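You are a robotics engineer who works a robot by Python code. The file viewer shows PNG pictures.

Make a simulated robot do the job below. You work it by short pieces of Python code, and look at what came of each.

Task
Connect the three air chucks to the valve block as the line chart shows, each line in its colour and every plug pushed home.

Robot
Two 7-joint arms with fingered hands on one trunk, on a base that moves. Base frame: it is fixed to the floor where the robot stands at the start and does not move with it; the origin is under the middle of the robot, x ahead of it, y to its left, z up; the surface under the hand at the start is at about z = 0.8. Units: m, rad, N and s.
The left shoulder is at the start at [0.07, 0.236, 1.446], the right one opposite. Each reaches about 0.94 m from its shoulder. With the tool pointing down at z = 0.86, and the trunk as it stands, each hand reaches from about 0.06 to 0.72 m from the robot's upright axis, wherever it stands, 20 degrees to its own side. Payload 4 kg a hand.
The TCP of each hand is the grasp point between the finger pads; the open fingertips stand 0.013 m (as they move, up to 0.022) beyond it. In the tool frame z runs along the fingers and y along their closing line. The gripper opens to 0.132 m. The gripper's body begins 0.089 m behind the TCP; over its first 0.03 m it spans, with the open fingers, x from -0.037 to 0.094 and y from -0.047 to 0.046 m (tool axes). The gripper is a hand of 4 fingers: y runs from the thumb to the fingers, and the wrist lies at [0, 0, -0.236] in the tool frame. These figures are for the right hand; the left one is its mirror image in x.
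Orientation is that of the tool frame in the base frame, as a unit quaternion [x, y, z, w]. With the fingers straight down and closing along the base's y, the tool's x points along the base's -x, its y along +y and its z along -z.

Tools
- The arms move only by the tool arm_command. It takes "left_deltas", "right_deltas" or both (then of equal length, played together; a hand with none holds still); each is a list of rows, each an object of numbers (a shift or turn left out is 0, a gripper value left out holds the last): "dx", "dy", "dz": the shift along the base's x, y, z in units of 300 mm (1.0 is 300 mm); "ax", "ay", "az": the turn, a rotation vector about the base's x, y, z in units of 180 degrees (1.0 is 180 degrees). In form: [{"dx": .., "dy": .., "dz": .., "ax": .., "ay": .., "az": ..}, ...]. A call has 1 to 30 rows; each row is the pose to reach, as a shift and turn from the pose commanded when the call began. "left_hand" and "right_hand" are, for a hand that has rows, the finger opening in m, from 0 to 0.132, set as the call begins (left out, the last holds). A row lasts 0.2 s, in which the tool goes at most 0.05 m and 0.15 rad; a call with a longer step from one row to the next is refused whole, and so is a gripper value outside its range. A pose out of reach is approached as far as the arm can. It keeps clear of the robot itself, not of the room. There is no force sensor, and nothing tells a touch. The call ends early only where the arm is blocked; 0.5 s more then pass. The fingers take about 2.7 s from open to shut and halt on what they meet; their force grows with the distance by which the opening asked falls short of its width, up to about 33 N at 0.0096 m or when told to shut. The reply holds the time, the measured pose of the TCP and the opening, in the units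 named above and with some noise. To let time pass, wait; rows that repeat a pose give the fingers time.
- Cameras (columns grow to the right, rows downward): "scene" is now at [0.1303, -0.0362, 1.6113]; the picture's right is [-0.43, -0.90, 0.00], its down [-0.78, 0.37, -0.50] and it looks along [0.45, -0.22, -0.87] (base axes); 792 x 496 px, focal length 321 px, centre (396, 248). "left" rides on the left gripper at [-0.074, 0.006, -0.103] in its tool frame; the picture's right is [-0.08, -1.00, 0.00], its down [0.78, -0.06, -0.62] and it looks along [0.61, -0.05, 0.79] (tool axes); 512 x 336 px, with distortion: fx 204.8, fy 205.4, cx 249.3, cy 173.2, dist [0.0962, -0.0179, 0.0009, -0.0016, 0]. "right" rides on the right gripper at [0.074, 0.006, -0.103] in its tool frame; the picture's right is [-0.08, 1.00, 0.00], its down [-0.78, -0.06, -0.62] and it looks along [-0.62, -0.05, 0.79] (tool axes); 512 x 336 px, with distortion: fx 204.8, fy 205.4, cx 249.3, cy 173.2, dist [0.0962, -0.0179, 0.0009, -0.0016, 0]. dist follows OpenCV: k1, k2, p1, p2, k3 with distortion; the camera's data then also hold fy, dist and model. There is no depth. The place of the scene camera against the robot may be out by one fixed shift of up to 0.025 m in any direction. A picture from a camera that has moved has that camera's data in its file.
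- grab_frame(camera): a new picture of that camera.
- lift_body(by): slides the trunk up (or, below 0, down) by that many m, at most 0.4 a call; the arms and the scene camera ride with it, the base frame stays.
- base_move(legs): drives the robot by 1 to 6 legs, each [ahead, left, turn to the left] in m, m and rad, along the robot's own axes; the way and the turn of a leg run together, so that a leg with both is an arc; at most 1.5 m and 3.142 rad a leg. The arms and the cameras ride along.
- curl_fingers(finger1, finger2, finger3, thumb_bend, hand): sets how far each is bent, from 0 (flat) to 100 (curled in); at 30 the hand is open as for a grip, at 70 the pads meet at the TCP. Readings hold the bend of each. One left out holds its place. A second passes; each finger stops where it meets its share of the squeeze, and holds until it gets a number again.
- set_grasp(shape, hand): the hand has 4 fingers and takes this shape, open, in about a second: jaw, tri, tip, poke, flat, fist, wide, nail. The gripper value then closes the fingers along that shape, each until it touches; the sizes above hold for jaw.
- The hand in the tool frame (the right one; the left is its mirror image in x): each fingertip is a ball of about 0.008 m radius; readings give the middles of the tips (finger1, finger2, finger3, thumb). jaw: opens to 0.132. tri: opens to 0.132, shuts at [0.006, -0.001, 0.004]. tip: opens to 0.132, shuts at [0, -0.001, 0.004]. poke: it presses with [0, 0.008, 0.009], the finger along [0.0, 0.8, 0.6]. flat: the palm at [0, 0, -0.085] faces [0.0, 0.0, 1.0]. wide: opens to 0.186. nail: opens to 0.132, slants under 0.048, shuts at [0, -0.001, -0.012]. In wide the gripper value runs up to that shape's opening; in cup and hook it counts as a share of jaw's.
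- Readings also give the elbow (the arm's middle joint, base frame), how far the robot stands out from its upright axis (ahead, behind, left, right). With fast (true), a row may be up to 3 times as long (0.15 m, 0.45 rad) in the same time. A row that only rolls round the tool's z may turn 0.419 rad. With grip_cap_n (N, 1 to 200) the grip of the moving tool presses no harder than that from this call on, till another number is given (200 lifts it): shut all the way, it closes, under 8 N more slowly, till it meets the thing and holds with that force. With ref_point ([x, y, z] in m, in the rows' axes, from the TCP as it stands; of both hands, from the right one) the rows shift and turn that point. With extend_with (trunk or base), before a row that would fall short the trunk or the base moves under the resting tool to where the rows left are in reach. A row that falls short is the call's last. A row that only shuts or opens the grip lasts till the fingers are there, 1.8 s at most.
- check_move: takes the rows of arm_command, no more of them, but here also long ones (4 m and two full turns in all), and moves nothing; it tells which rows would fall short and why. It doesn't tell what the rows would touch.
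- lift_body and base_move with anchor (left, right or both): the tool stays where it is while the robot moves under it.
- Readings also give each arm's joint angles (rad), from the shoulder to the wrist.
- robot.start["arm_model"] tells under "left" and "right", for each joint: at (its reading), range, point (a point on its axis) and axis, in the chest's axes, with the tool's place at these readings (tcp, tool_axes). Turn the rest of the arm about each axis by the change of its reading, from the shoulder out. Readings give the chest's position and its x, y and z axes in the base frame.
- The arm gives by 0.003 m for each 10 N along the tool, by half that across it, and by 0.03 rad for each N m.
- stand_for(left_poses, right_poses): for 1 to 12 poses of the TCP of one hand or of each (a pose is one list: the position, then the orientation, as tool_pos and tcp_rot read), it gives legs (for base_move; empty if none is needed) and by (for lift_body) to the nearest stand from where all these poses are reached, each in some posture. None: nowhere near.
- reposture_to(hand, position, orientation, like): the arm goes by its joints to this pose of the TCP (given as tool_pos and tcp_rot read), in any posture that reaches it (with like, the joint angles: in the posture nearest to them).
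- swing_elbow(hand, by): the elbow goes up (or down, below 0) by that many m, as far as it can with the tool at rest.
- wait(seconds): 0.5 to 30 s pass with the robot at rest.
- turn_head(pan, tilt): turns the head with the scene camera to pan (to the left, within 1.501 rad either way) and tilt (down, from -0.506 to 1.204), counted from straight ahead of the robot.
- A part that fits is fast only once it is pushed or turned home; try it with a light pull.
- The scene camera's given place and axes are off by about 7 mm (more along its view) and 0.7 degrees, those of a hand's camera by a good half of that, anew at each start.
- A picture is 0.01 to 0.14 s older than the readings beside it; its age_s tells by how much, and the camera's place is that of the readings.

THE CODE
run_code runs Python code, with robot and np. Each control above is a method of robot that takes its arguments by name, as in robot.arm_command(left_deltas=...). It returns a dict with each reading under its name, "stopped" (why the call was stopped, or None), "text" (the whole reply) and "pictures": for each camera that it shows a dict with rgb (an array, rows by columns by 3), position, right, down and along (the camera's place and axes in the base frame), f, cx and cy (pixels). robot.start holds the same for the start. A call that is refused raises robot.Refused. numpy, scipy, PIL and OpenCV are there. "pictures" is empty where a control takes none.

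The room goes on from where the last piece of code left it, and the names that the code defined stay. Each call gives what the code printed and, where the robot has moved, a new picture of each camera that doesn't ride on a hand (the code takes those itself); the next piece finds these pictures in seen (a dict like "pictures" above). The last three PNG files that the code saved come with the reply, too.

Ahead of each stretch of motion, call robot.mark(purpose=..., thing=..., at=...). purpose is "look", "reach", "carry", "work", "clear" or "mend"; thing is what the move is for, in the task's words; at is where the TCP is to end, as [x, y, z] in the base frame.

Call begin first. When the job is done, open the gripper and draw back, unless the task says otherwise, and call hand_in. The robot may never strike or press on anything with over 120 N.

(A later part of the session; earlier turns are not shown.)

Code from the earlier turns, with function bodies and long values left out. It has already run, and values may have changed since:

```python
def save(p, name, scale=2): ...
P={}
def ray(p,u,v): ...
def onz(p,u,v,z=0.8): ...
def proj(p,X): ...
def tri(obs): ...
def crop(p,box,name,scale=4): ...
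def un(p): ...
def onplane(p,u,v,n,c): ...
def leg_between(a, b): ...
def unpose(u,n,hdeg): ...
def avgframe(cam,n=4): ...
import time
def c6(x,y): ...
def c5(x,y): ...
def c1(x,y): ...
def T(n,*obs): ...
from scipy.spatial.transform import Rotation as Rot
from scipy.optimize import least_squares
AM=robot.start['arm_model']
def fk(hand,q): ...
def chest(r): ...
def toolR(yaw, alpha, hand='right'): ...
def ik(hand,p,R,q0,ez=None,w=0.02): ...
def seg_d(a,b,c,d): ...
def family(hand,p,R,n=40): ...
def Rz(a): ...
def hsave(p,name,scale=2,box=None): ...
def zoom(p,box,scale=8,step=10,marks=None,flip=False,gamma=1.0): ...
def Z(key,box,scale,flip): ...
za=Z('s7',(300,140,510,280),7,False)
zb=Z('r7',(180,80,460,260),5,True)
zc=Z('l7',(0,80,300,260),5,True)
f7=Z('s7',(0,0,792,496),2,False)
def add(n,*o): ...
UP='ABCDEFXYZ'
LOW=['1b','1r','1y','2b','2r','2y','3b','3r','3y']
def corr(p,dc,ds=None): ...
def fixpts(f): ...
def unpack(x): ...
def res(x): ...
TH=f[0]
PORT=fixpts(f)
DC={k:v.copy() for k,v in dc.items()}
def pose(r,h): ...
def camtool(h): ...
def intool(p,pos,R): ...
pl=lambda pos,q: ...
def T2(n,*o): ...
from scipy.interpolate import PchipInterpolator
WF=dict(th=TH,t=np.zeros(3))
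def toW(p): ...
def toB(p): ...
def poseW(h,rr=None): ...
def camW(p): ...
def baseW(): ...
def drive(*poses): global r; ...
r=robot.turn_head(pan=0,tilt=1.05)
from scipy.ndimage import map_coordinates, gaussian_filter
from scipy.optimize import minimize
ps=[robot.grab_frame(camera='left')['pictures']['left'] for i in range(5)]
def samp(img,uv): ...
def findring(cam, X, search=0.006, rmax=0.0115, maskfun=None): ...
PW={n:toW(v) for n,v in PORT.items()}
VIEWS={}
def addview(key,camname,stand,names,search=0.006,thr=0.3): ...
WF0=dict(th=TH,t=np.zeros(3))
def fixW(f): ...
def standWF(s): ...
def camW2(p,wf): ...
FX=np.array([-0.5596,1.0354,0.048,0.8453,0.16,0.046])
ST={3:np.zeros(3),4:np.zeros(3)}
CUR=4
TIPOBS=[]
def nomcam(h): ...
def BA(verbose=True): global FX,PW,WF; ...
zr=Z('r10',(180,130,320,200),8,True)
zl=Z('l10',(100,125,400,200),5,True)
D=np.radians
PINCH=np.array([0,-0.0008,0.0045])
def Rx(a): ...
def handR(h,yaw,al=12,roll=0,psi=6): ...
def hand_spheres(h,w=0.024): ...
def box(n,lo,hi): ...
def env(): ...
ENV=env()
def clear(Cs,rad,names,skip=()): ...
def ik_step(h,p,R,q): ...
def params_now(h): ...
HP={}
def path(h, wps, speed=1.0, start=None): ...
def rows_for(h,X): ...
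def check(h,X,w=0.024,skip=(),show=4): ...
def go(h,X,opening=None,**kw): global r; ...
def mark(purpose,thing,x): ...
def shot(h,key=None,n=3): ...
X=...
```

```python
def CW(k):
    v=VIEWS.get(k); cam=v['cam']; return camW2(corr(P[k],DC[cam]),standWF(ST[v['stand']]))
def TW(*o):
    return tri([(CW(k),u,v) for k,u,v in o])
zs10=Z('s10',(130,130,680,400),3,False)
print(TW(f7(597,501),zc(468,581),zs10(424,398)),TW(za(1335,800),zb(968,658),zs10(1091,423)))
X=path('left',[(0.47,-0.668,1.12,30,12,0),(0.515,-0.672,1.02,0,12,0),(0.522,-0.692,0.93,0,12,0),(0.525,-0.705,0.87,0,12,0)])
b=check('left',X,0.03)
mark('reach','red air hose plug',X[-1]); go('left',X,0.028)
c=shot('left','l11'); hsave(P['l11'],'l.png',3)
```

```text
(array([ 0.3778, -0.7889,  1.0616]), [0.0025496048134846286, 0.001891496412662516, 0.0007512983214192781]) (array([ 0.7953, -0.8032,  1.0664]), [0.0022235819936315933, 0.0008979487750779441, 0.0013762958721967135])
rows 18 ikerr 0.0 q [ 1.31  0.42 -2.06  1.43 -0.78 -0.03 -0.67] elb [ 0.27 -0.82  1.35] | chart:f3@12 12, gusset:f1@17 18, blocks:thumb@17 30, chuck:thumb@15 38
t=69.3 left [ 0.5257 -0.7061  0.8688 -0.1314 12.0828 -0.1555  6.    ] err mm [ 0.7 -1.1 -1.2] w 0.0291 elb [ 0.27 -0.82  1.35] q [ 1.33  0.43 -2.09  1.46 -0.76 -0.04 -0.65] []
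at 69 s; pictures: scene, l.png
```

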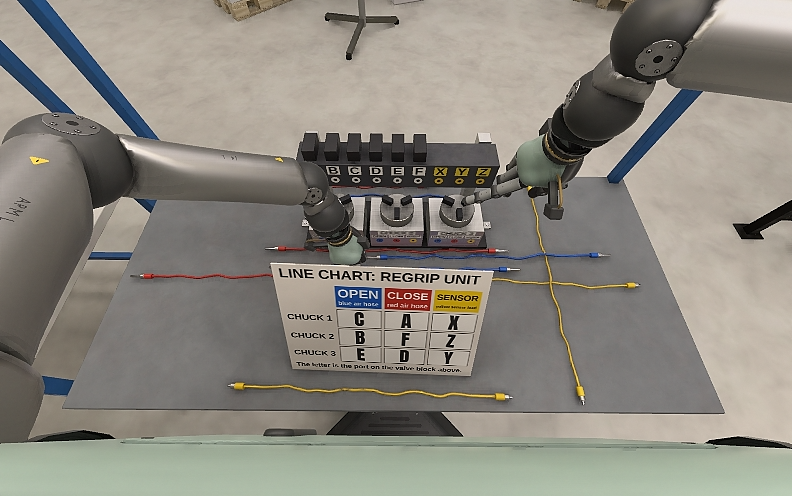

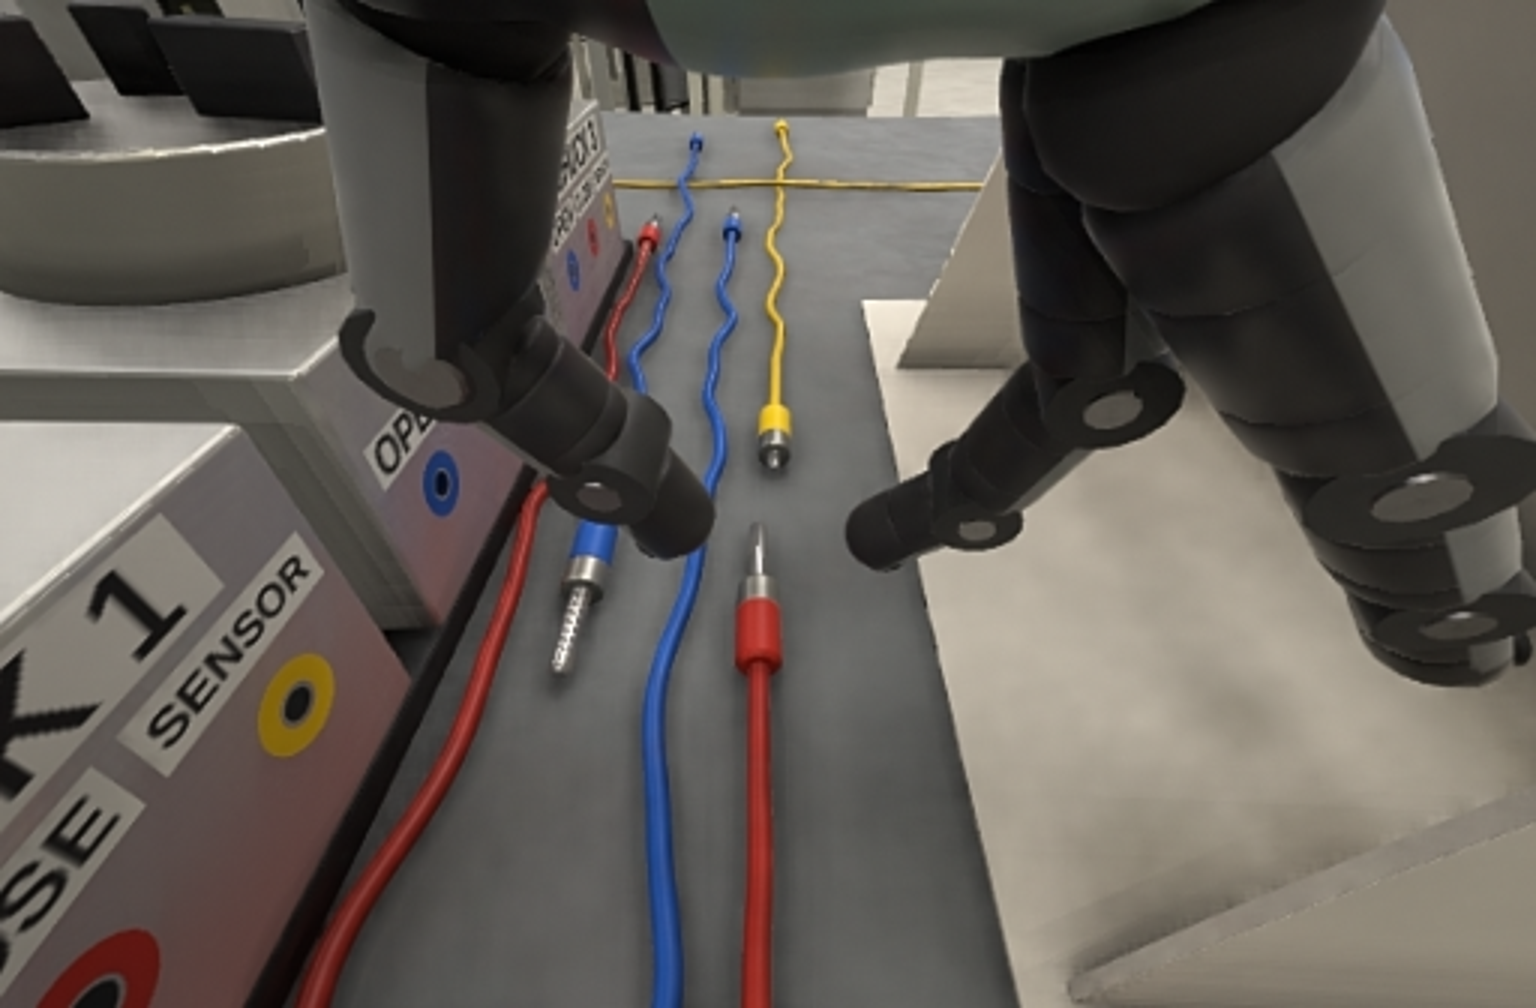

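```python
addview('l11','left',4,['1y','2b'],0.005); BA()
DIM=dict(air=np.array([0.020,0.030,0.060,0.007,0.006,0.003]),sen=np.array([0.020,0.028,0.040,0.0075,0.0065,0.003]))
def dirv(yaw,pitch): return np.array([np.cos(yaw)*np.cos(pitch),np.sin(yaw)*np.cos(pitch),np.sin(pitch)])
def outline_par(cam,o,d,dim):
    # list of (part, s-fraction, angle, kind) visible outline samples
    s1,s2,s3,r1,r2,r3=dim; parts=[(0,s1,r1),(s1,s2,r2),(s2,s3,r3)]
    e1=np.cross([0,0,1.],d); e1/=np.linalg.norm(e1); e2=np.cross(d,e1); v=cam['position']-o; a0=np.arctan2(v@e2,v@e1); dist=np.hypot(v@e1,v@e2); sv=v@d; L=[]
    for k,(a,b,rr) in enumerate(parts):
        da=np.arccos(rr/dist)
        for t in np.linspace(0.1,0.9,[7,3,10][k]):
            for sg in(-1,1): L.append((k,t,a0+sg*da,0))
        for t,s_ in((0,a),(1,b)):
            facing=(sv<a) if t==0 else (sv>b)
            n=[14,14,8][k]
            for an in np.linspace(0,2*np.pi,n,endpoint=False):
                if facing or np.cos(an)>0.2: L.append((k,t,a0+an,1))
    L=np.array(L); X,_=outline_pts(L,o,d,dim)
    occ=np.zeros(len(L),bool); tt=np.linspace(0.004,0.3,120)
    Y=X[:,None]+(cam['position']-X)[:,None]*tt[None,:,None]-o; S=Y@d; Rr=np.linalg.norm(Y-S[...,None]*d,axis=2)
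    for a,b,rr in parts+[(-0.02,0,0.0038)]: occ|=((S>a+1e-4)&(S<b-1e-4)&(Rr<rr-1.5e-4)).any(1)
    occ|=(L[:,0]==2)&(L[:,1]==0); occ|=(L[:,0]==1)&(L[:,1]==0)
    return L[~occ]
def outline_pts(L,o,d,dim):
    s1,s2,s3,r1,r2,r3=dim; k=L[:,0].astype(int); a=np.array([0,s1,s2])[k]; b=np.array([s1,s2,s3])[k]; rr=np.array([r1,r2,r3])[k]
    e1=np.cross([0,0,1.],d); e1/=np.linalg.norm(e1); e2=np.cross(d,e1)
    rad=np.outer(np.cos(L[:,2]),e1)+np.outer(np.sin(L[:,2]),e2); X=o+np.outer(a+(b-a)*L[:,1],d)+rad*rr[:,None]
    T=np.where(L[:,3:4]==0,d[None],np.cross(d,rad)); return X,T
def edges(cam,L,o,d,dim,rng_):
    img=gaussian_filter(cam['rgb'].astype(float),(0.6,0.6,0)); X,T=outline_pts(L,o,d,dim); uv=proj(cam,X); t=proj(cam,X+T*1e-4)-uv; t/=np.linalg.norm(t,axis=1)[:,None]; n=np.stack([-t[:,1],t[:,0]],1)
    ks=np.arange(-rng_-0.5,rng_+0.51,0.25); v=0
    for sh in(-0.7,0,0.7): v=v+samp(img,((uv+t*sh)[:,None]+n[:,None]*ks[None,:,None]).reshape(-1,2)).reshape(len(L),len(ks),3)/3
    g=np.linalg.norm(v[:,4:]-v[:,:-4],axis=2); k2=ks[2:-2]; j=(g*np.exp(-(k2/rng_)**2*0.7)).argmax(1); ok=(j>0)&(j<len(k2)-1); j=np.clip(j,1,len(k2)-2); I=np.arange(len(L))
    a,b,c=g[I,j-1],g[I,j],g[I,j+1]; off=k2[j]+0.25*np.clip((a-c)/(2*(a-2*b+c)-1e-9),-2,2)
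    return uv+n*off[:,None],n,ok*np.clip(b/20,0,1)*(b>5)
def fitplug(cams,x0,kind,sig,freedim=False,maskf=None,its=(3,2.5,2,1.5,1.5),prior=None):
    # x: rear centre of the sleeve (3), yaw, pitch
    x=np.r_[x0,DIM[kind]]; xp=x.copy(); sg=np.r_[sig,[0.002 if freedim else 1e-6]*6]
    for rng_ in its:
        Ms=[]
        for cam in cams:
            L=outline_par(cam,x[:3],dirv(*x[3:5]),x[5:]); q,n,w=edges(cam,L,x[:3],dirv(*x[3:5]),x[5:],rng_)
            if maskf is not None: w=w*maskf(cam,L,q)
            Ms.append((cam,L,q,n,w))
        def res(y):
            e=[((proj(cam,outline_pts(L,y[:3],dirv(*y[3:5]),y[5:])[0])-q)*n).sum(1)*w/0.5 for cam,L,q,n,w in Ms]
            e=np.concatenate(e); e=np.sign(e)*np.sqrt(np.log1p(e**2))
            return np.r_[e,(y-xp)/sg,[] if prior is None else prior(y)]
        s=least_squares(res,x,x_scale=np.r_[[.001]*3,.02,.02,[.001 if freedim else 1e-6]*6],diff_step=None); x=s.x
    sd=np.sqrt(np.diag(np.linalg.inv(s.jac.T@s.jac)))
    return x,sd
def overlay(cam,xs,scale=8,pad=25,extra=None,flip=True):
    M=np.vstack([proj(cam,outline_pts(outline_par(cam,x[:3],dirv(*x[3:5]),x[5:]),x[:3],dirv(*x[3:5]),x[5:])[0]) for x in xs])
    if extra is not None: M=np.vstack([M,extra])
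    lo=np.floor(M.min(0)-pad).astype(int); hi=np.ceil(M.max(0)+pad).astype(int)
    return zoom(cam,(lo[0],lo[1],hi[0],hi[1]),scale,marks=M,flip=flip,gamma=0.8)
def init_plug(cam,rear,tip,kind,z=0.807):
    a=onz(cam,*rear,z); b=onz(cam,*tip,z); print('len',np.linalg.norm(b-a)); return np.r_[a,np.arctan2(*(b-a)[[1,0]]),0]
def H3(X,Y,s=3): return (512-X/s-.5,336-Y/s-.5)
c=CW('l11'); xs=[]
for kind,a,b in [('air',(758,656),(758,528)),('air',(598,520),(562,670)),('sen',(775,413),(773,464))]:
    x,sd=fitplug([c],init_plug(c,H3(*a),H3(*b),kind),kind,[.005,.005,.0003,.2,.01],freedim=True); xs.append(x); print(x,sd)
overlay(c,xs).save('l.png')
```

```text
1y [ 2.3 -5.4] 0.01 | 2b [ 3.5 -5.1] 0.03 | 
scene [ -6.1  -8.6   3.1 -17.9   2.9 -13.9] +- [2.5 3.3 2.2 4.3 3.1 3.2]
right [ 1.8  1.6  4.9 -1.9  2.1 -3.5] +- [0.7 0.5 1.3 2.9 2.7 2.1]
left [-1.  -0.2 -3.6  3.4  1.8 -3.6] +- [0.8 0.6 1.  2.8 2.5 2. ]
FX [-0.5597  1.0329  0.048   0.8429  0.16    0.046 ] [0.6 1.1 0.1 1.1 0.3 0.1]
stand [-3.6  7.   4.5] rms 0.55
len 0.05294710670991603
[ 0.5314 -0.7     0.807  -0.0059  0.0008  0.019   0.031   0.0592  0.0065
  0.0037  0.001 ] [0.0004 0.0001 0.0003 0.0046 0.0095 0.0005 0.0006 0.0012 0.0001 0.0003
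 0.0001]
len 0.0609060999273965
[ 0.5902 -0.6441  0.807  -3.1419  0.0006  0.0211  0.0308  0.0574  0.0065
  0.0064  0.0015] [0.0007 0.0002 0.0003 0.0062 0.0097 0.0007 0.0007 0.0007 0.0002 0.0002
 0.0001]
len 0.03701616142417469
[ 0.6594 -0.7066  0.807   3.1072  0.004   0.0194  0.0296  0.0347  0.0064
  0.0062  0.0019] [0.0008 0.0002 0.0003 0.0088 0.0097 0.0009 0.0008 0.0009 0.0002 0.0002
 0.0001]
at 69 s; pictures: l.png
```

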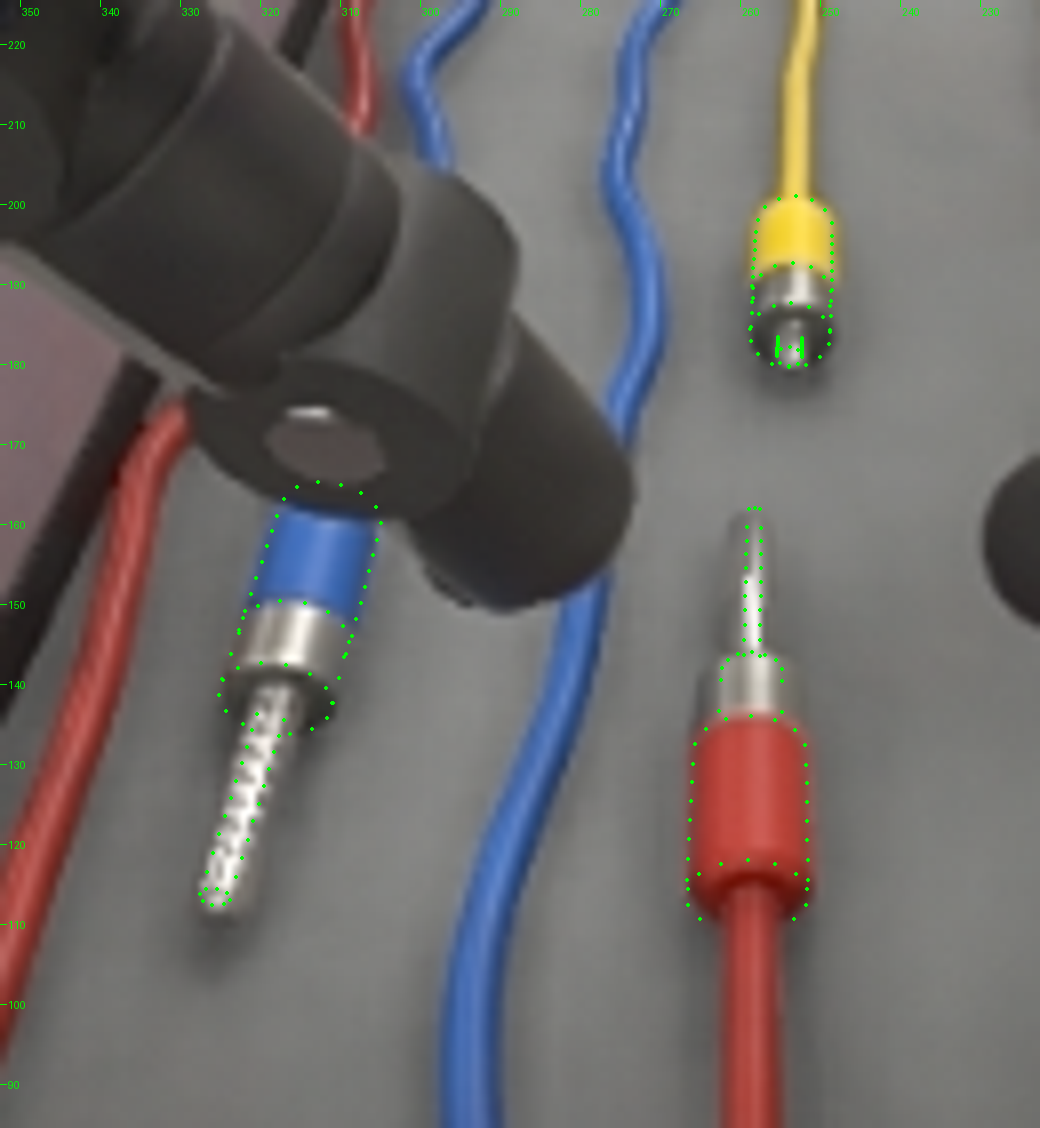

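```python
DIM['air']=np.array([0.020,0.030,0.059,0.0068,0.006,0.003]); DIM['sen']=np.array([0.020,0.030,0.040,0.0068,0.006,0.003])
sleeve=lambda cam,L,q:np.where(L[:,0]==0,1,np.where(L[:,3]==1,0.6,0.25))
x,sd=fitplug([CW('l11'),CW('l10')],xs[1][:5],'air',[.005,.005,.005,.2,.01],maskf=lambda cam,L,q:sleeve(cam,L,q)*((L[:,1]>0.5)|(L[:,0]>0))); print(x,sd)
c=CW('l11')
for X_,Y_ in [(688,600),(668,650),(657,700),(655,750),(660,850),(668,950)]: print(onz(c,*H3(X_,Y_),0.8035))
x,sd=fitplug([c],xs[0][:5],'air',[.005,.005,.0001,.2,.001],maskf=sleeve); print(x)
print(r['left_fingertips'], proj(c,[poseW('left')[0]+poseW('left')[1]@t for t in np.array(r['left_fingertips'])[[1,3]]]))
```

```text
[ 0.5892 -0.644   0.8064 -3.1286 -0.0009  0.02    0.03    0.059   0.0068
  0.006   0.003 ] [0.0008 0.0005 0.001  0.0132 0.0095 0.     0.     0.     0.     0.
 0.    ]
[ 0.5584 -0.6774  0.8035]
[ 0.5398 -0.6734  0.8035]
[ 0.5238 -0.6724  0.8035]
[ 0.5099 -0.6739  0.8035]
[ 0.4871 -0.6784  0.8035]
[ 0.4692 -0.6826  0.8035]
[ 0.53   -0.7004  0.807   0.037   0.0008  0.02    0.03    0.059   0.0068
  0.006   0.003 ]
[[-0.0231, 0.1032, -0.012], [-0.0001, 0.0216, 0.0047], [0.0236, 0.1025, -0.0113], [0.0005, -0.0231, 0.0028]] [[217.4088 159.1997]
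 [286.8373 166.5648]]
at 69 s; pictures: none, as the robot has not moved
```

```python
X=path('left',[(0.5385,-0.702,0.835,0,12,0),(0.539,-0.702,0.8085,0,12,0)],speed=0.5)
b=check('left',X,0.02)
mark('reach','red air hose plug',X[-1]); go('left',X,0.020)
c=shot('left','l12'); print(r['left_fingertips'])
x,sd=fitplug([c,CW('l11')],xs[0][:5],'air',[.005,.005,.003,.2,.01],maskf=lambda cam,L,q:np.where(L[:,0]==0,1,np.where(L[:,3]==1,0.5,0.0))); print(x[:5],sd[:5])
p,R=poseW('left')
overlay(c,[x],8,30,extra=proj(c,[p+R@t for t in np.array(r['left_fingertips'])[[1,3]]])).save('l.png')
```

```text
rows 5 ikerr 0.0001 q [ 1.21  0.31 -2.12  1.23 -0.69  0.01 -0.71] elb [ 0.3  -0.82  1.31] | table:thumb@4 0, chartbase:f1@4 7, gusset:f1@0 23, blocks:thumb@2 24
t=70.7 left [ 0.5389 -0.7003  0.8119  0.0082 11.9906  0.0888  6.    ] err mm [-0.1  1.7  3.4] w 0.0191 elb [ 0.3  -0.82  1.31] q [ 1.21  0.32 -2.1   1.25 -0.7   0.   -0.71] []
[[-0.0231, 0.1032, -0.012], [-0.0008, 0.0168, 0.0058], [0.0228, 0.102, -0.0119], [-0.0001, -0.0186, 0.0036]]
[ 0.5322 -0.6999  0.8043  0.0092  0.0061] [0.0006 0.0001 0.0007 0.0092 0.0079]
at 71 s; pictures: scene, l.png
```

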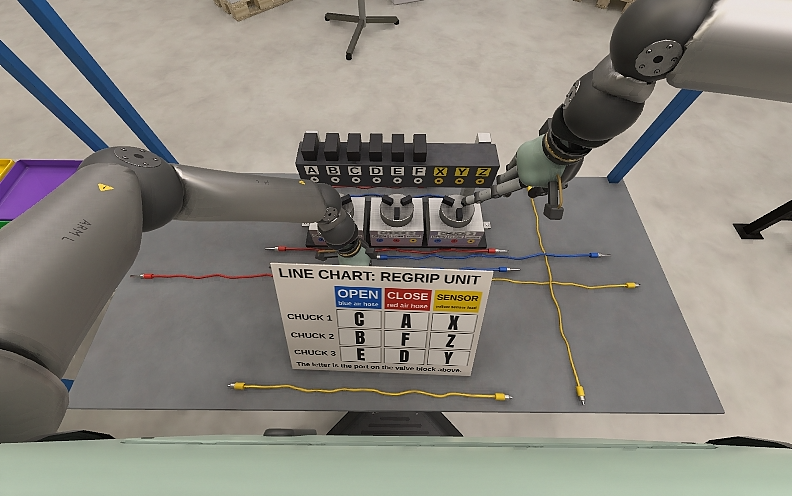

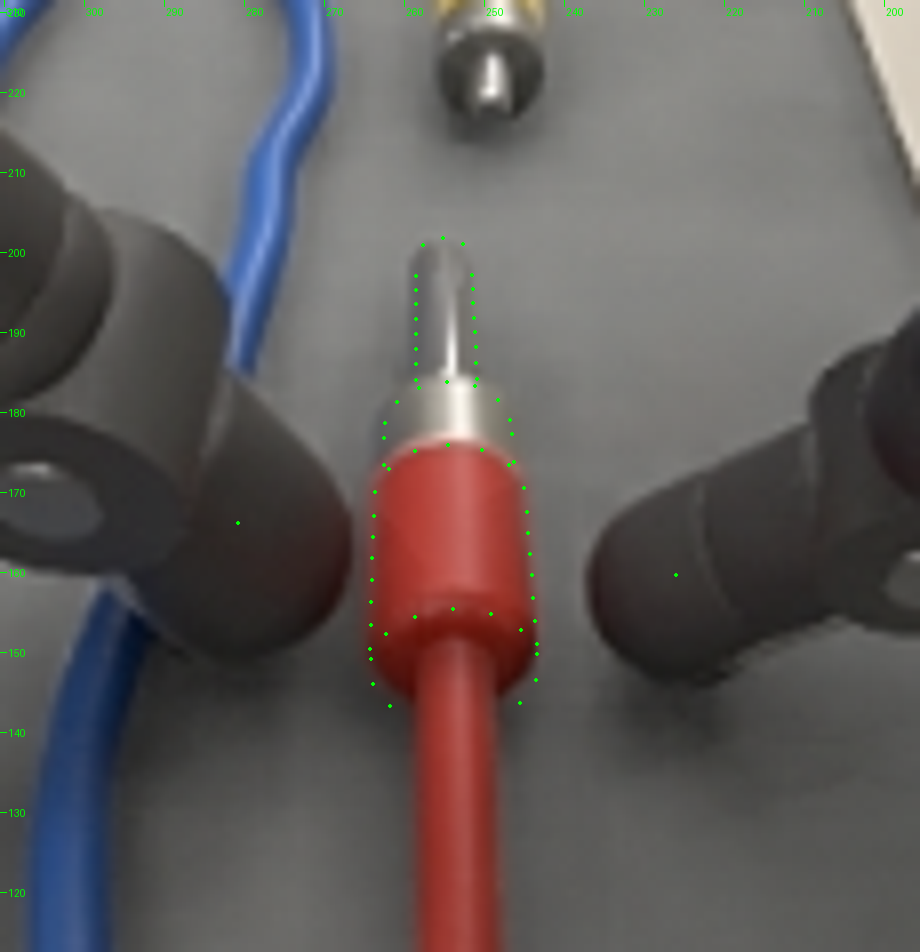

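```python
def toolfromcam(h,p):
    n=nomcam(h); Rn=np.stack([n['right'],n['down'],n['along']],1); Rc=np.stack([p['right'],p['down'],p['along']],1)
    u_,_,vt=np.linalg.svd(Rc@Rn.T); R=u_@vt; pos=p['position']-R@n['position']; return toW(pos),Rz(-WF['th'])@R
for k in ['l11','l12']:
    p,R=toolfromcam('left',P[k]); print(k,p+R@PINCH)
print(r['chest position'],r['trunk travel left (down, up)'])
cp,cR=chest(r); pp,RR,_=fk('left',r['left_joint angles']); print(toW(cR@pp+cp),poseW('left')[0])
hsave(P['l12'],'l.png',3)
```

```text
l11 [ 0.5273 -0.7053  0.8675]
l12 [ 0.5397 -0.701   0.8099]
[1.2053, -0.5908, 1.4453] [-0.924, 0.016]
[ 0.5388 -0.7035  0.8186] [ 0.5378 -0.701   0.8163]
at 71 s; pictures: l.png
```

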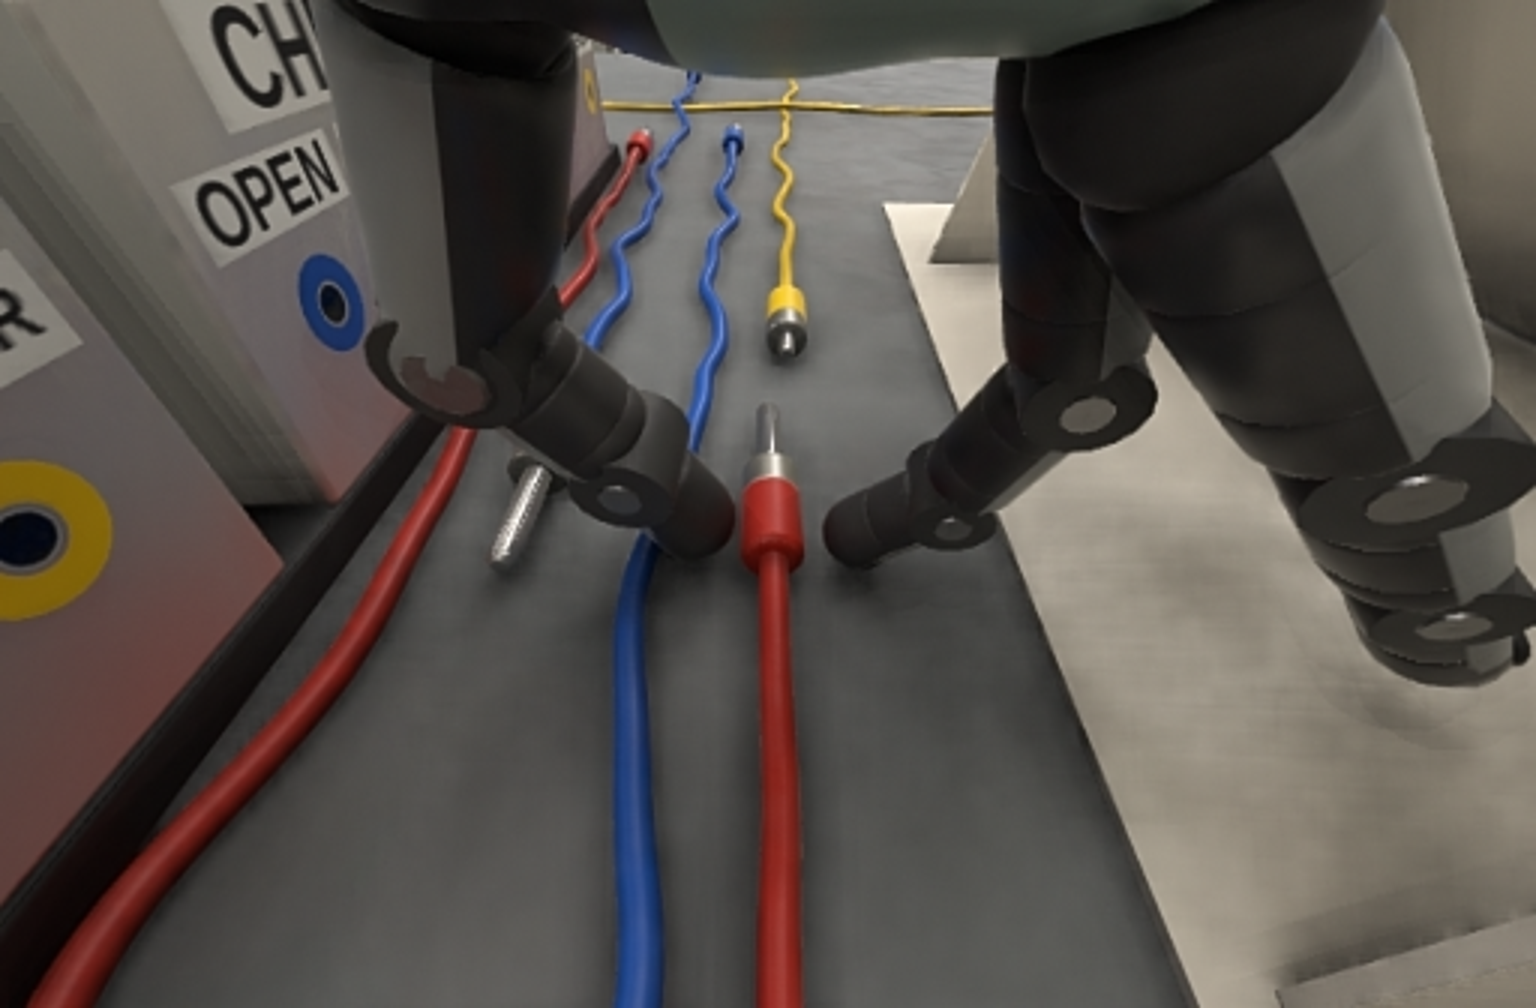

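```python
REST={}
def settle(h,t=0.9):
    time.sleep(t); REST[h]=robot.grab_frame(camera=h)['pictures'][h]
def poseW(h,rr=None):
    if h not in REST: settle(h,0)
    return toolfromcam(h,REST[h])
def go(h,X,opening=None,**kw):
    global r
    for i in range(0,len(X),30):
        a={h+'_deltas':rows_for(h,X[i:i+30])}
        if opening is not None and i==0: a[h+'_hand']=opening
        r=robot.arm_command(**a,**kw); REST.clear(); settle(h)
        j=min(i+29,len(X)-1); HP[h]=X[j][3:].copy(); e=params_now(h)-X[j]
        note=r['text'].split('head pan, tilt')[1].split('\n',1)[1:] 
        if r['stopped'] or np.linalg.norm(e[:3])>0.01: print('STOP',r['stopped'],note); break
    print(f"t={r['time_s']}",h,np.round(params_now(h),4),'err mm',np.round(e[:3]*1000,1),'w',r[h+'_grip_width'],'elb',np.round(toW(r[h+'_elbow']),2),'q',np.round(r[h+'_joint angles'],2),note)
def nudge(h,ds,opening=None,**kw):
    # rows of plain shifts in W (m), from the commanded pose
    global r
    p0,R0=poseW(h); a={h+'_deltas':[dict(zip(['dx','dy','dz'],map(float,Rz(WF['th'])@np.array(d,float)/0.3))) for d in ds]}
    if opening is not None: a[h+'_hand']=opening
    r=robot.arm_command(**a,**kw); REST.clear(); settle(h); p1,R1=poseW(h)
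    print(f"t={r['time_s']}",h,np.round(params_now(h),4),'asked',np.round(np.array(ds[-1])*1000,1),'moved',np.round((p1+R1@PINCH-p0-R0@PINCH)*1000,1),'w',r[h+'_grip_width'],r['stopped'],r['text'].split('head pan, tilt')[1].split('\n',1)[1:])
def drive(*poses,**kw):
    global r
    c=baseW(); L=[]
    for u,n,h in poses:
        b=np.array([u,n,np.radians(h)]); L.append(leg_between(c,b)); c=b
    r=robot.base_move(legs=L,**kw); time.sleep(1); REST.clear(); print('base',baseW(),r['stopped'])
print(params_now('left'))
nudge('left',[(0,0.001,-0.002)])
mark('reach','red air hose plug',params_now('left'))
nudge('left',[(0,0,0)],opening=0.0)
c=shot('left','l13'); print(r['left_fingertips'])
msk=lambda cam,L,q:np.where(L[:,0]==0,1,np.where(L[:,3]==1,0.5,0.0))
x,sd=fitplug([c],x[:5],'air',[.005,.005,.001,.2,.01],maskf=msk); print(x[:5],sd[:5])
p,R=poseW('left')
overlay(c,[x],8,30,extra=proj(c,[p+R@t for t in np.array(r['left_fingertips'])[[1,3]]])).save('l.png')
```

```text
[ 0.5397 -0.701   0.8099 -0.0889 12.0784  0.0979  6.    ]
t=71.2 left [ 0.5403 -0.7008  0.8096 -0.0678 12.0258 -0.0512  6.    ] asked [ 0.  1. -2.] moved [ 0.6  0.2 -0.3] w 0.0208 None []
t=71.9 left [ 0.5395 -0.6988  0.8091  0.0258 12.0446 -0.2953  6.    ] asked [0 0 0] moved [-0.7  2.  -0.5] w 0.0118 None []
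[[-0.0231, 0.1032, -0.012], [0.0007, 0.013, 0.0058], [0.0228, 0.102, -0.0119], [-0.0003, -0.0154, 0.0024]]
[ 0.5319 -0.6988  0.8039 -0.0111  0.0105] [0.0009 0.0002 0.0008 0.0137 0.0087]
at 72 s; pictures: scene, l.png
```

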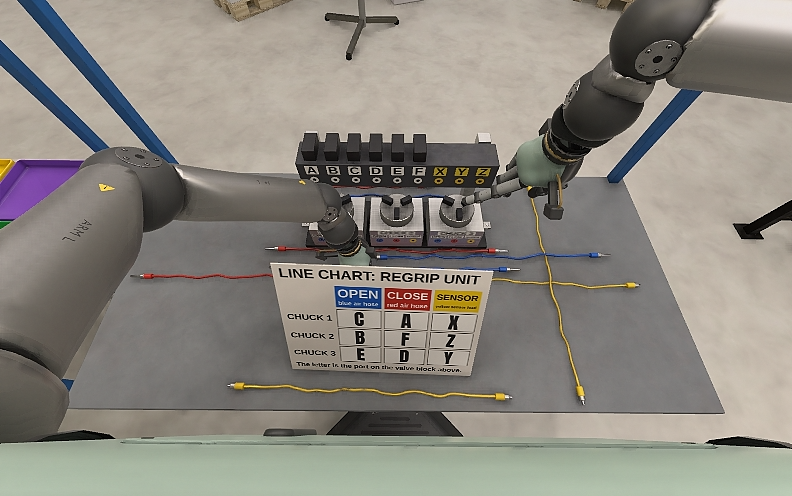

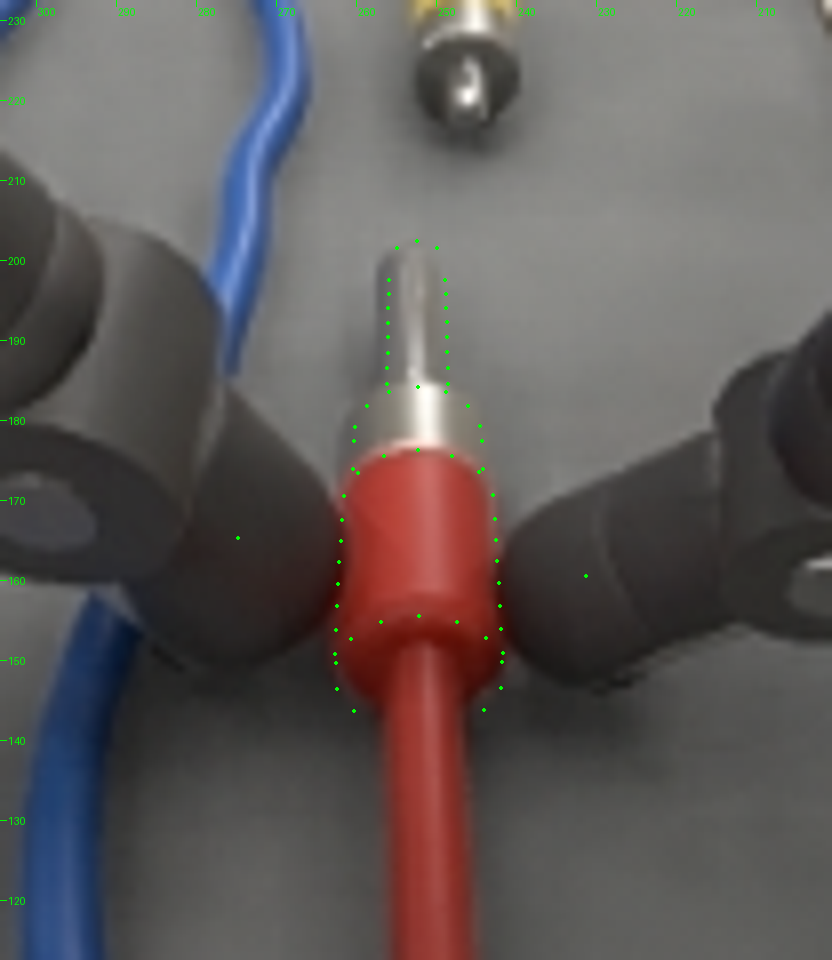

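```python
def plug_to_tool(h,x,pose_=None):
    p,R=pose_ or poseW(h); return R.T@(x[:3]-p),R.T@dirv(*x[3:5])
def plug_from_tool(h,od,pose_=None):
    p,R=pose_ or poseW(h); d=R@od[1]; return np.r_[p+R@od[0],np.arctan2(d[1],d[0]),np.arcsin(d[2])]
INH=plug_to_tool('left',x); print(INH)
X=path('left',[(0.535,-0.698,0.835,3,12,0),(0.50,-0.685,0.85,40,12,2),(0.456,-0.676,0.847,90,12,3)],speed=0.9)
b=check('left',X,0.014,skip=('table',))
if min(v[0] for k,v in b.items() if k!='chartbase')>0.008:
    mark('carry','red air hose plug',X[-1]); go('left',X)
    c=shot('left','l14'); hsave(P['l14'],'l.png',3)
```

```text
(array([-0.0086, -0.    ,  0.008 ]), array([ 0.9759, -0.0931,  0.1974]))
rows 15 ikerr 0.0001 q [ 1.06  0.6  -1.74  1.48 -0.85 -0.47  0.64] elb [ 0.21 -0.87  1.29] | gusset:cam@14 16, blocks:thumb@3 19, chart:wrist@14 27, chartbase:f1@0 29
t=75.4 left [ 0.4557 -0.6782  0.8445 90.0509 11.7771  3.4676  6.    ] err mm [-0.3 -2.2 -2.5] w 0.0 elb [ 0.21 -0.87  1.29] q [ 1.06  0.61 -1.74  1.49 -0.83 -0.47  0.64] []
at 75 s; pictures: scene, l.png
```

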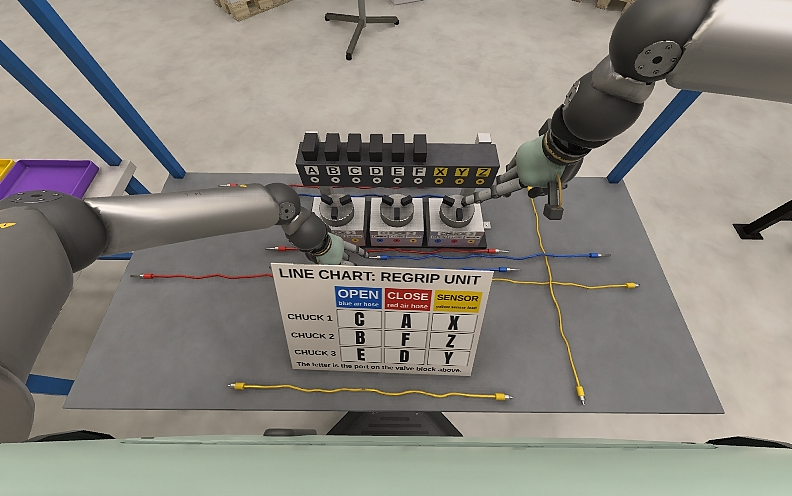

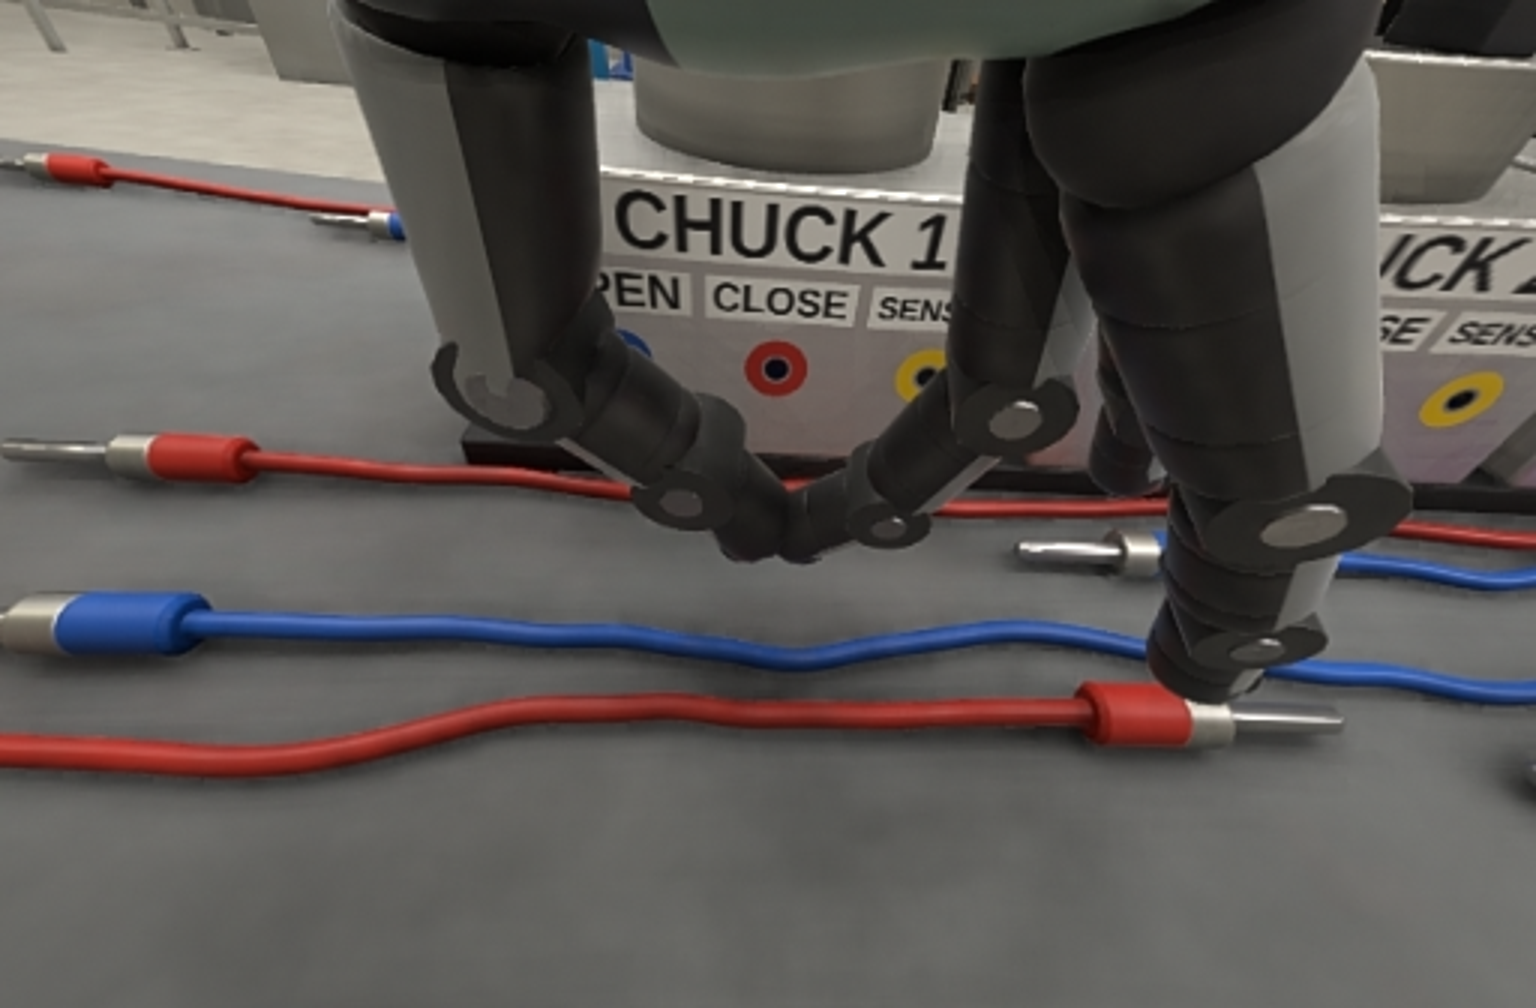

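```python
addview('l14','left',4,['1r','2y'],0.005); BA()
c=CW('l14')
x,sd=fitplug([c],init_plug(c,H3(1095,712),H3(1340,716),'air'),'air',[.005,.005,.0003,.2,.01],maskf=lambda cam,L,q:np.where(L[:,0]==0,1,0.7)*(q[:,1]<106)+0); print(x[:5])
mark('mend','red air hose plug',[0.535,-0.702,0.84])
r=robot.set_grasp(shape='nail',hand='left'); print(r['left_fingertips'],r['left_bend'])
REST.clear(); settle('left')
X=path('left',[(0.50,-0.687,0.852,40,12,1),(0.535,-0.702,0.84,0,12,0)])
b=check('left',X,0.03)
A_=check('left',X[:5],0.12)
```

```text
1r [ 0.3 -0.3] 0.01 | 2y [ 2.4 -0.9] 0.01 | 
scene [ -6.2  -9.6   3.7 -19.6   3.3 -13.4] +- [2.5 3.  2.1 3.9 3.1 3.2]
right [ 1.8  1.7  5.2 -0.3  1.8 -3.2] +- [0.7 0.5 1.3 2.5 2.8 2.2]
left [-1.3  0.1 -3.   5.   1.6 -4.1] +- [0.6 0.6 0.8 2.5 2.5 2. ]
FX [-0.5593  1.0324  0.0479  0.8428  0.1598  0.046 ] [0.5 0.9 0.1 0.9 0.3 0.1]
stand [-3.4  6.3  3.9] rms 0.56
len 0.05753381978846276
[ 0.531  -0.698   0.8069  0.0892 -0.0053]
[[-0.0233, 0.1025, -0.0111], [0.0001, 0.0693, 0.0067], [0.0223, 0.0987, -0.0093], [0.0, -0.0683, 0.0074]] [2.0, 33.0, 5.0, 32.0]
rows 13 ikerr 0.0002 q [ 1.26  0.36 -2.08  1.34 -0.74 -0.02 -0.68] elb [ 0.29 -0.82  1.33] | gusset:cam@0 17, blocks:thumb@9 18, chart:wrist@0 27, chuck:thumb@8 30
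rows 5 ikerr 0.0002 q [ 1.16  0.55 -1.87  1.47 -0.79 -0.3   0.11] elb [ 0.23 -0.85  1.31] | blocks:thumb@4 15, gusset:cam@0 17, chart:wrist@0 27, chuck:thumb@4 27
at 76 s; pictures: scene
```

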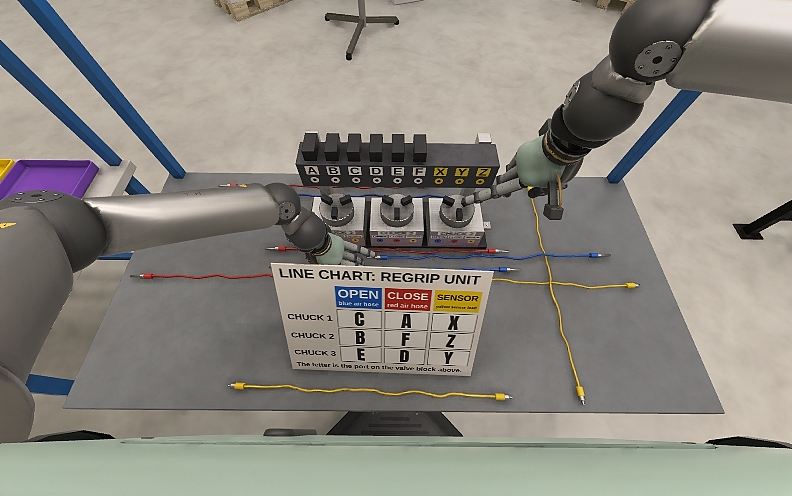

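```python
X=path('left',[(0.50,-0.687,0.852,40,12,1),(0.538,-0.700,0.83,0,12,0)],speed=0.9)
mark('mend','red air hose plug',X[-1]); go('left',X,0.022)
print(r['left_fingertips'],r['left_bend'])
c=shot('left','l15'); hsave(P['l15'],'l.png',3)
x,sd=fitplug([c,CW('l14')],x[:5],'air',[.005,.005,.003,.2,.01],maskf=msk); print(x[:5],sd[:5])
```

```text
t=79.8 left [ 0.5377 -0.6986  0.8299  0.0719 11.856   0.0904  6.    ] err mm [-0.3  1.4 -0.1] w 0.0222 elb [ 0.29 -0.82  1.33] q [ 1.25  0.35 -2.09  1.31 -0.73 -0.01 -0.69] []
[[-0.0233, 0.0994, -0.0089], [0.0001, 0.0193, -0.0111], [0.0229, 0.0978, -0.0077], [0.0006, -0.0208, -0.0114]] [3.0, 69.0, 4.0, 52.0]
[ 0.5335 -0.6955  0.8023  0.0517 -0.0105] [0.0003 0.0001 0.0003 0.0091 0.0082]
at 80 s; pictures: scene, l.png
```

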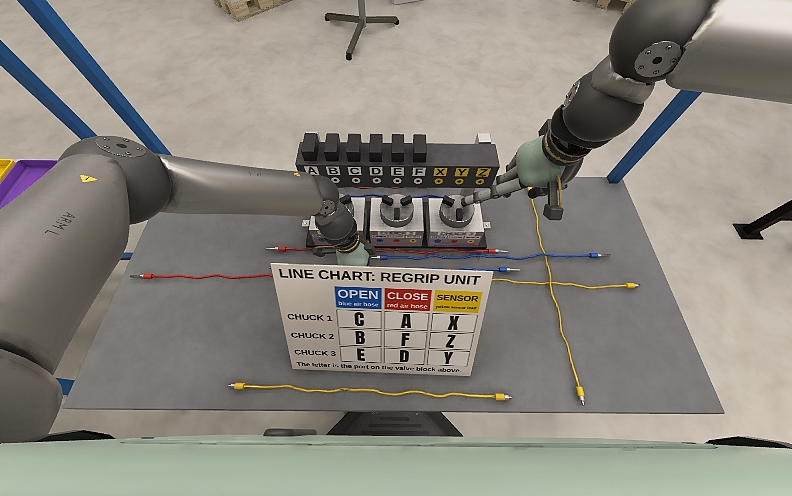

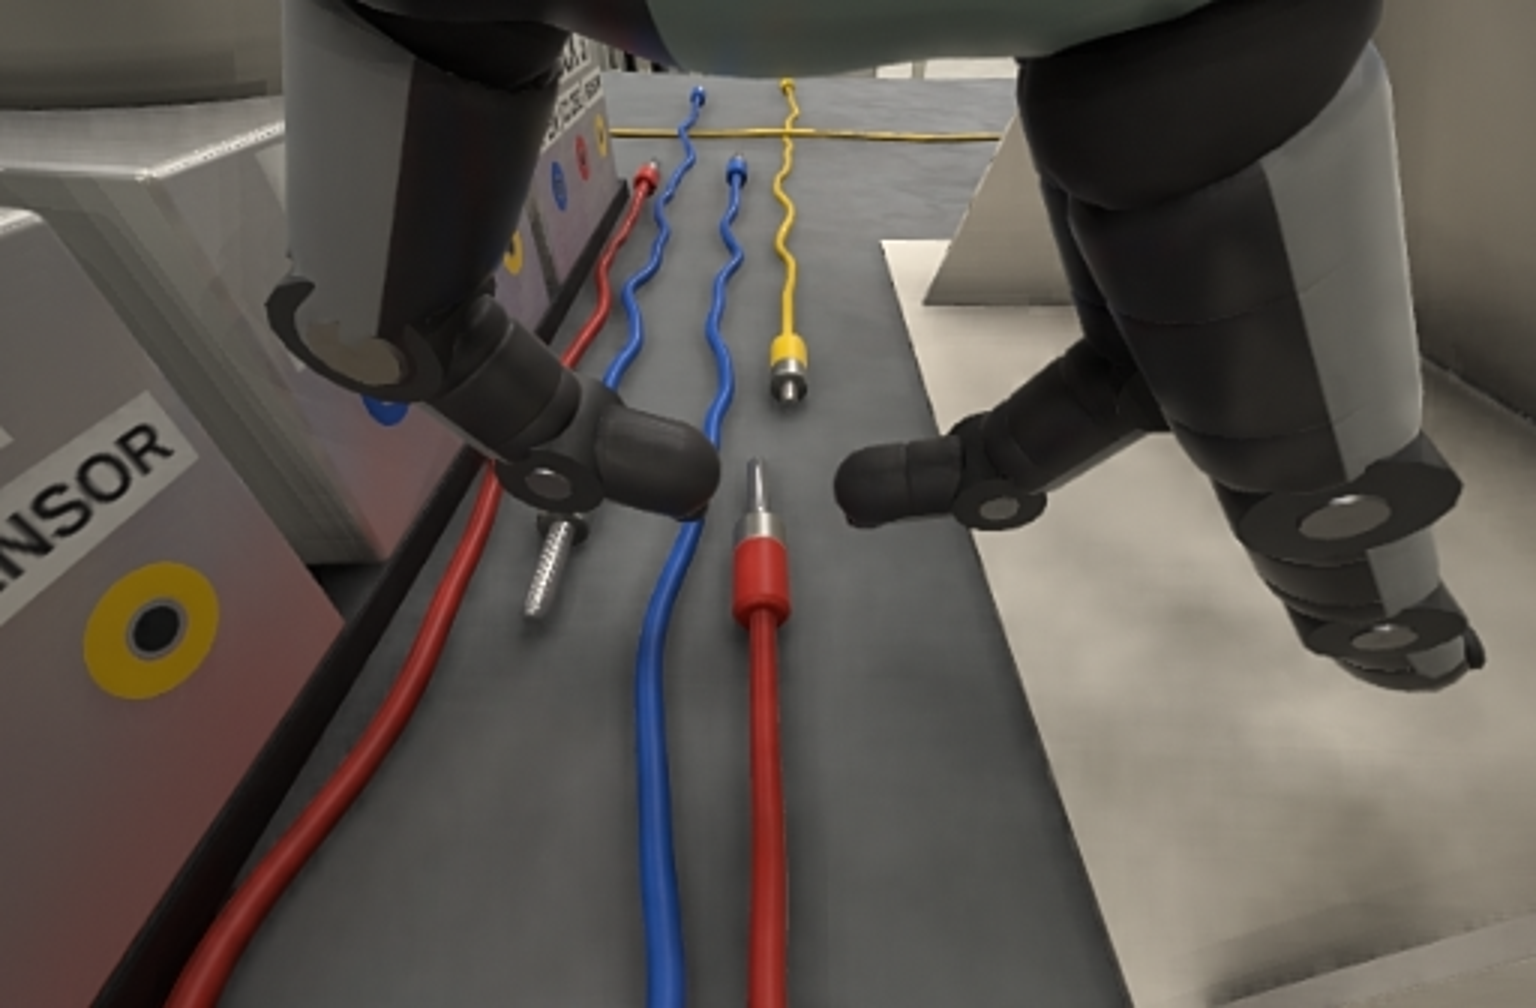

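```python
addview('l15','left',4,['1y'],0.005); BA()
m2=lambda cam,L,q:np.where(L[:,0]==0,1,np.where(L[:,3]==1,0.6,0.0))
# yellow plug, blue plug, and chart base corner from several views
y,sd=fitplug([CW(k) for k in('l11','l12','l15')],np.r_[0.6594,-0.7066,0.805,3.11,0],'sen',[.005,.005,.005,.2,.01],maskf=m2); print(y[:5],sd[:5])
y,sd=fitplug([CW(k) for k in('l10','l14')],np.r_[0.315,-0.676,0.805,3.14,0],'air',[.005,.005,.005,.2,.01],maskf=m2,its=(5,4,3,2,1.5)); print(y[:5],sd[:5])
y,sd=fitplug([CW(k) for k in('l10','l14')],np.r_[0.298,-0.620,0.805,3.14,0],'air',[.005,.005,.005,.2,.01],maskf=m2,its=(5,4,3,2,1.5)); print(y[:5],sd[:5])
K3=lambda k,X,Y:(k,*H3(X,Y))
print('B3L tip',TW(K3('l11',561,668),K3('l12',499,560),K3('l14',1017,551),K3('l15',534,611)))
print('chart base corner',TW(K3('l11',862,301),K3('l12',884,204),K3('l15',880,240)))
print('plate corner',TW(K3('l14',463,461),('l10',512-527/2-.5,336-555/2-.5)))
x,sd=fitplug([CW('l15'),CW('l14')],x[:5],'air',[.005,.005,.003,.2,.01],maskf=msk); print(x[:5],sd[:5])
overlay(CW('l14'),[x],6).save('a.png'); overlay(CW('l15'),[x],8).save('b.png')
```

```text
1y [-1.   1.2] 0.01 | 
scene [ -6.1  -9.5   4.1 -19.2   3.3 -13.4] +- [2.5 3.  2.  3.8 3.1 3.2]
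right [ 1.7  1.7  5.5 -0.7  1.9 -3.2] +- [0.7 0.5 1.3 2.5 2.8 2.2]
left [-1.4  0.1 -2.6  4.6  1.6 -4.1] +- [0.6 0.6 0.7 2.4 2.5 2. ]
FX [-0.5594  1.0324  0.0479  0.8427  0.1598  0.046 ] [0.5 0.9 0.1 0.9 0.3 0.1]
stand [-3.3  6.7  3.9] rms 0.57
Traceback (most recent call last):
  File "code39", line 5, in <module>
    y,sd=fitplug([CW(k) for k in('l11','l12','l15')],np.r_[0.6594,-0.7066,0.805,3.11,0],'sen',[.005,.005,.005,.2,.01],maskf=m2); print(y[:5],sd[:5])
                  ~~^^^
  File "code30", line 3, in CW
    v=VIEWS.get(k); cam=v['cam']; return camW2(corr(P[k],DC[cam]),standWF(ST[v['stand']]))
                        ~^^^^^^^
TypeError: 'NoneType' object is not subscriptable
at 80 s; pictures: none, as the robot has not moved
```

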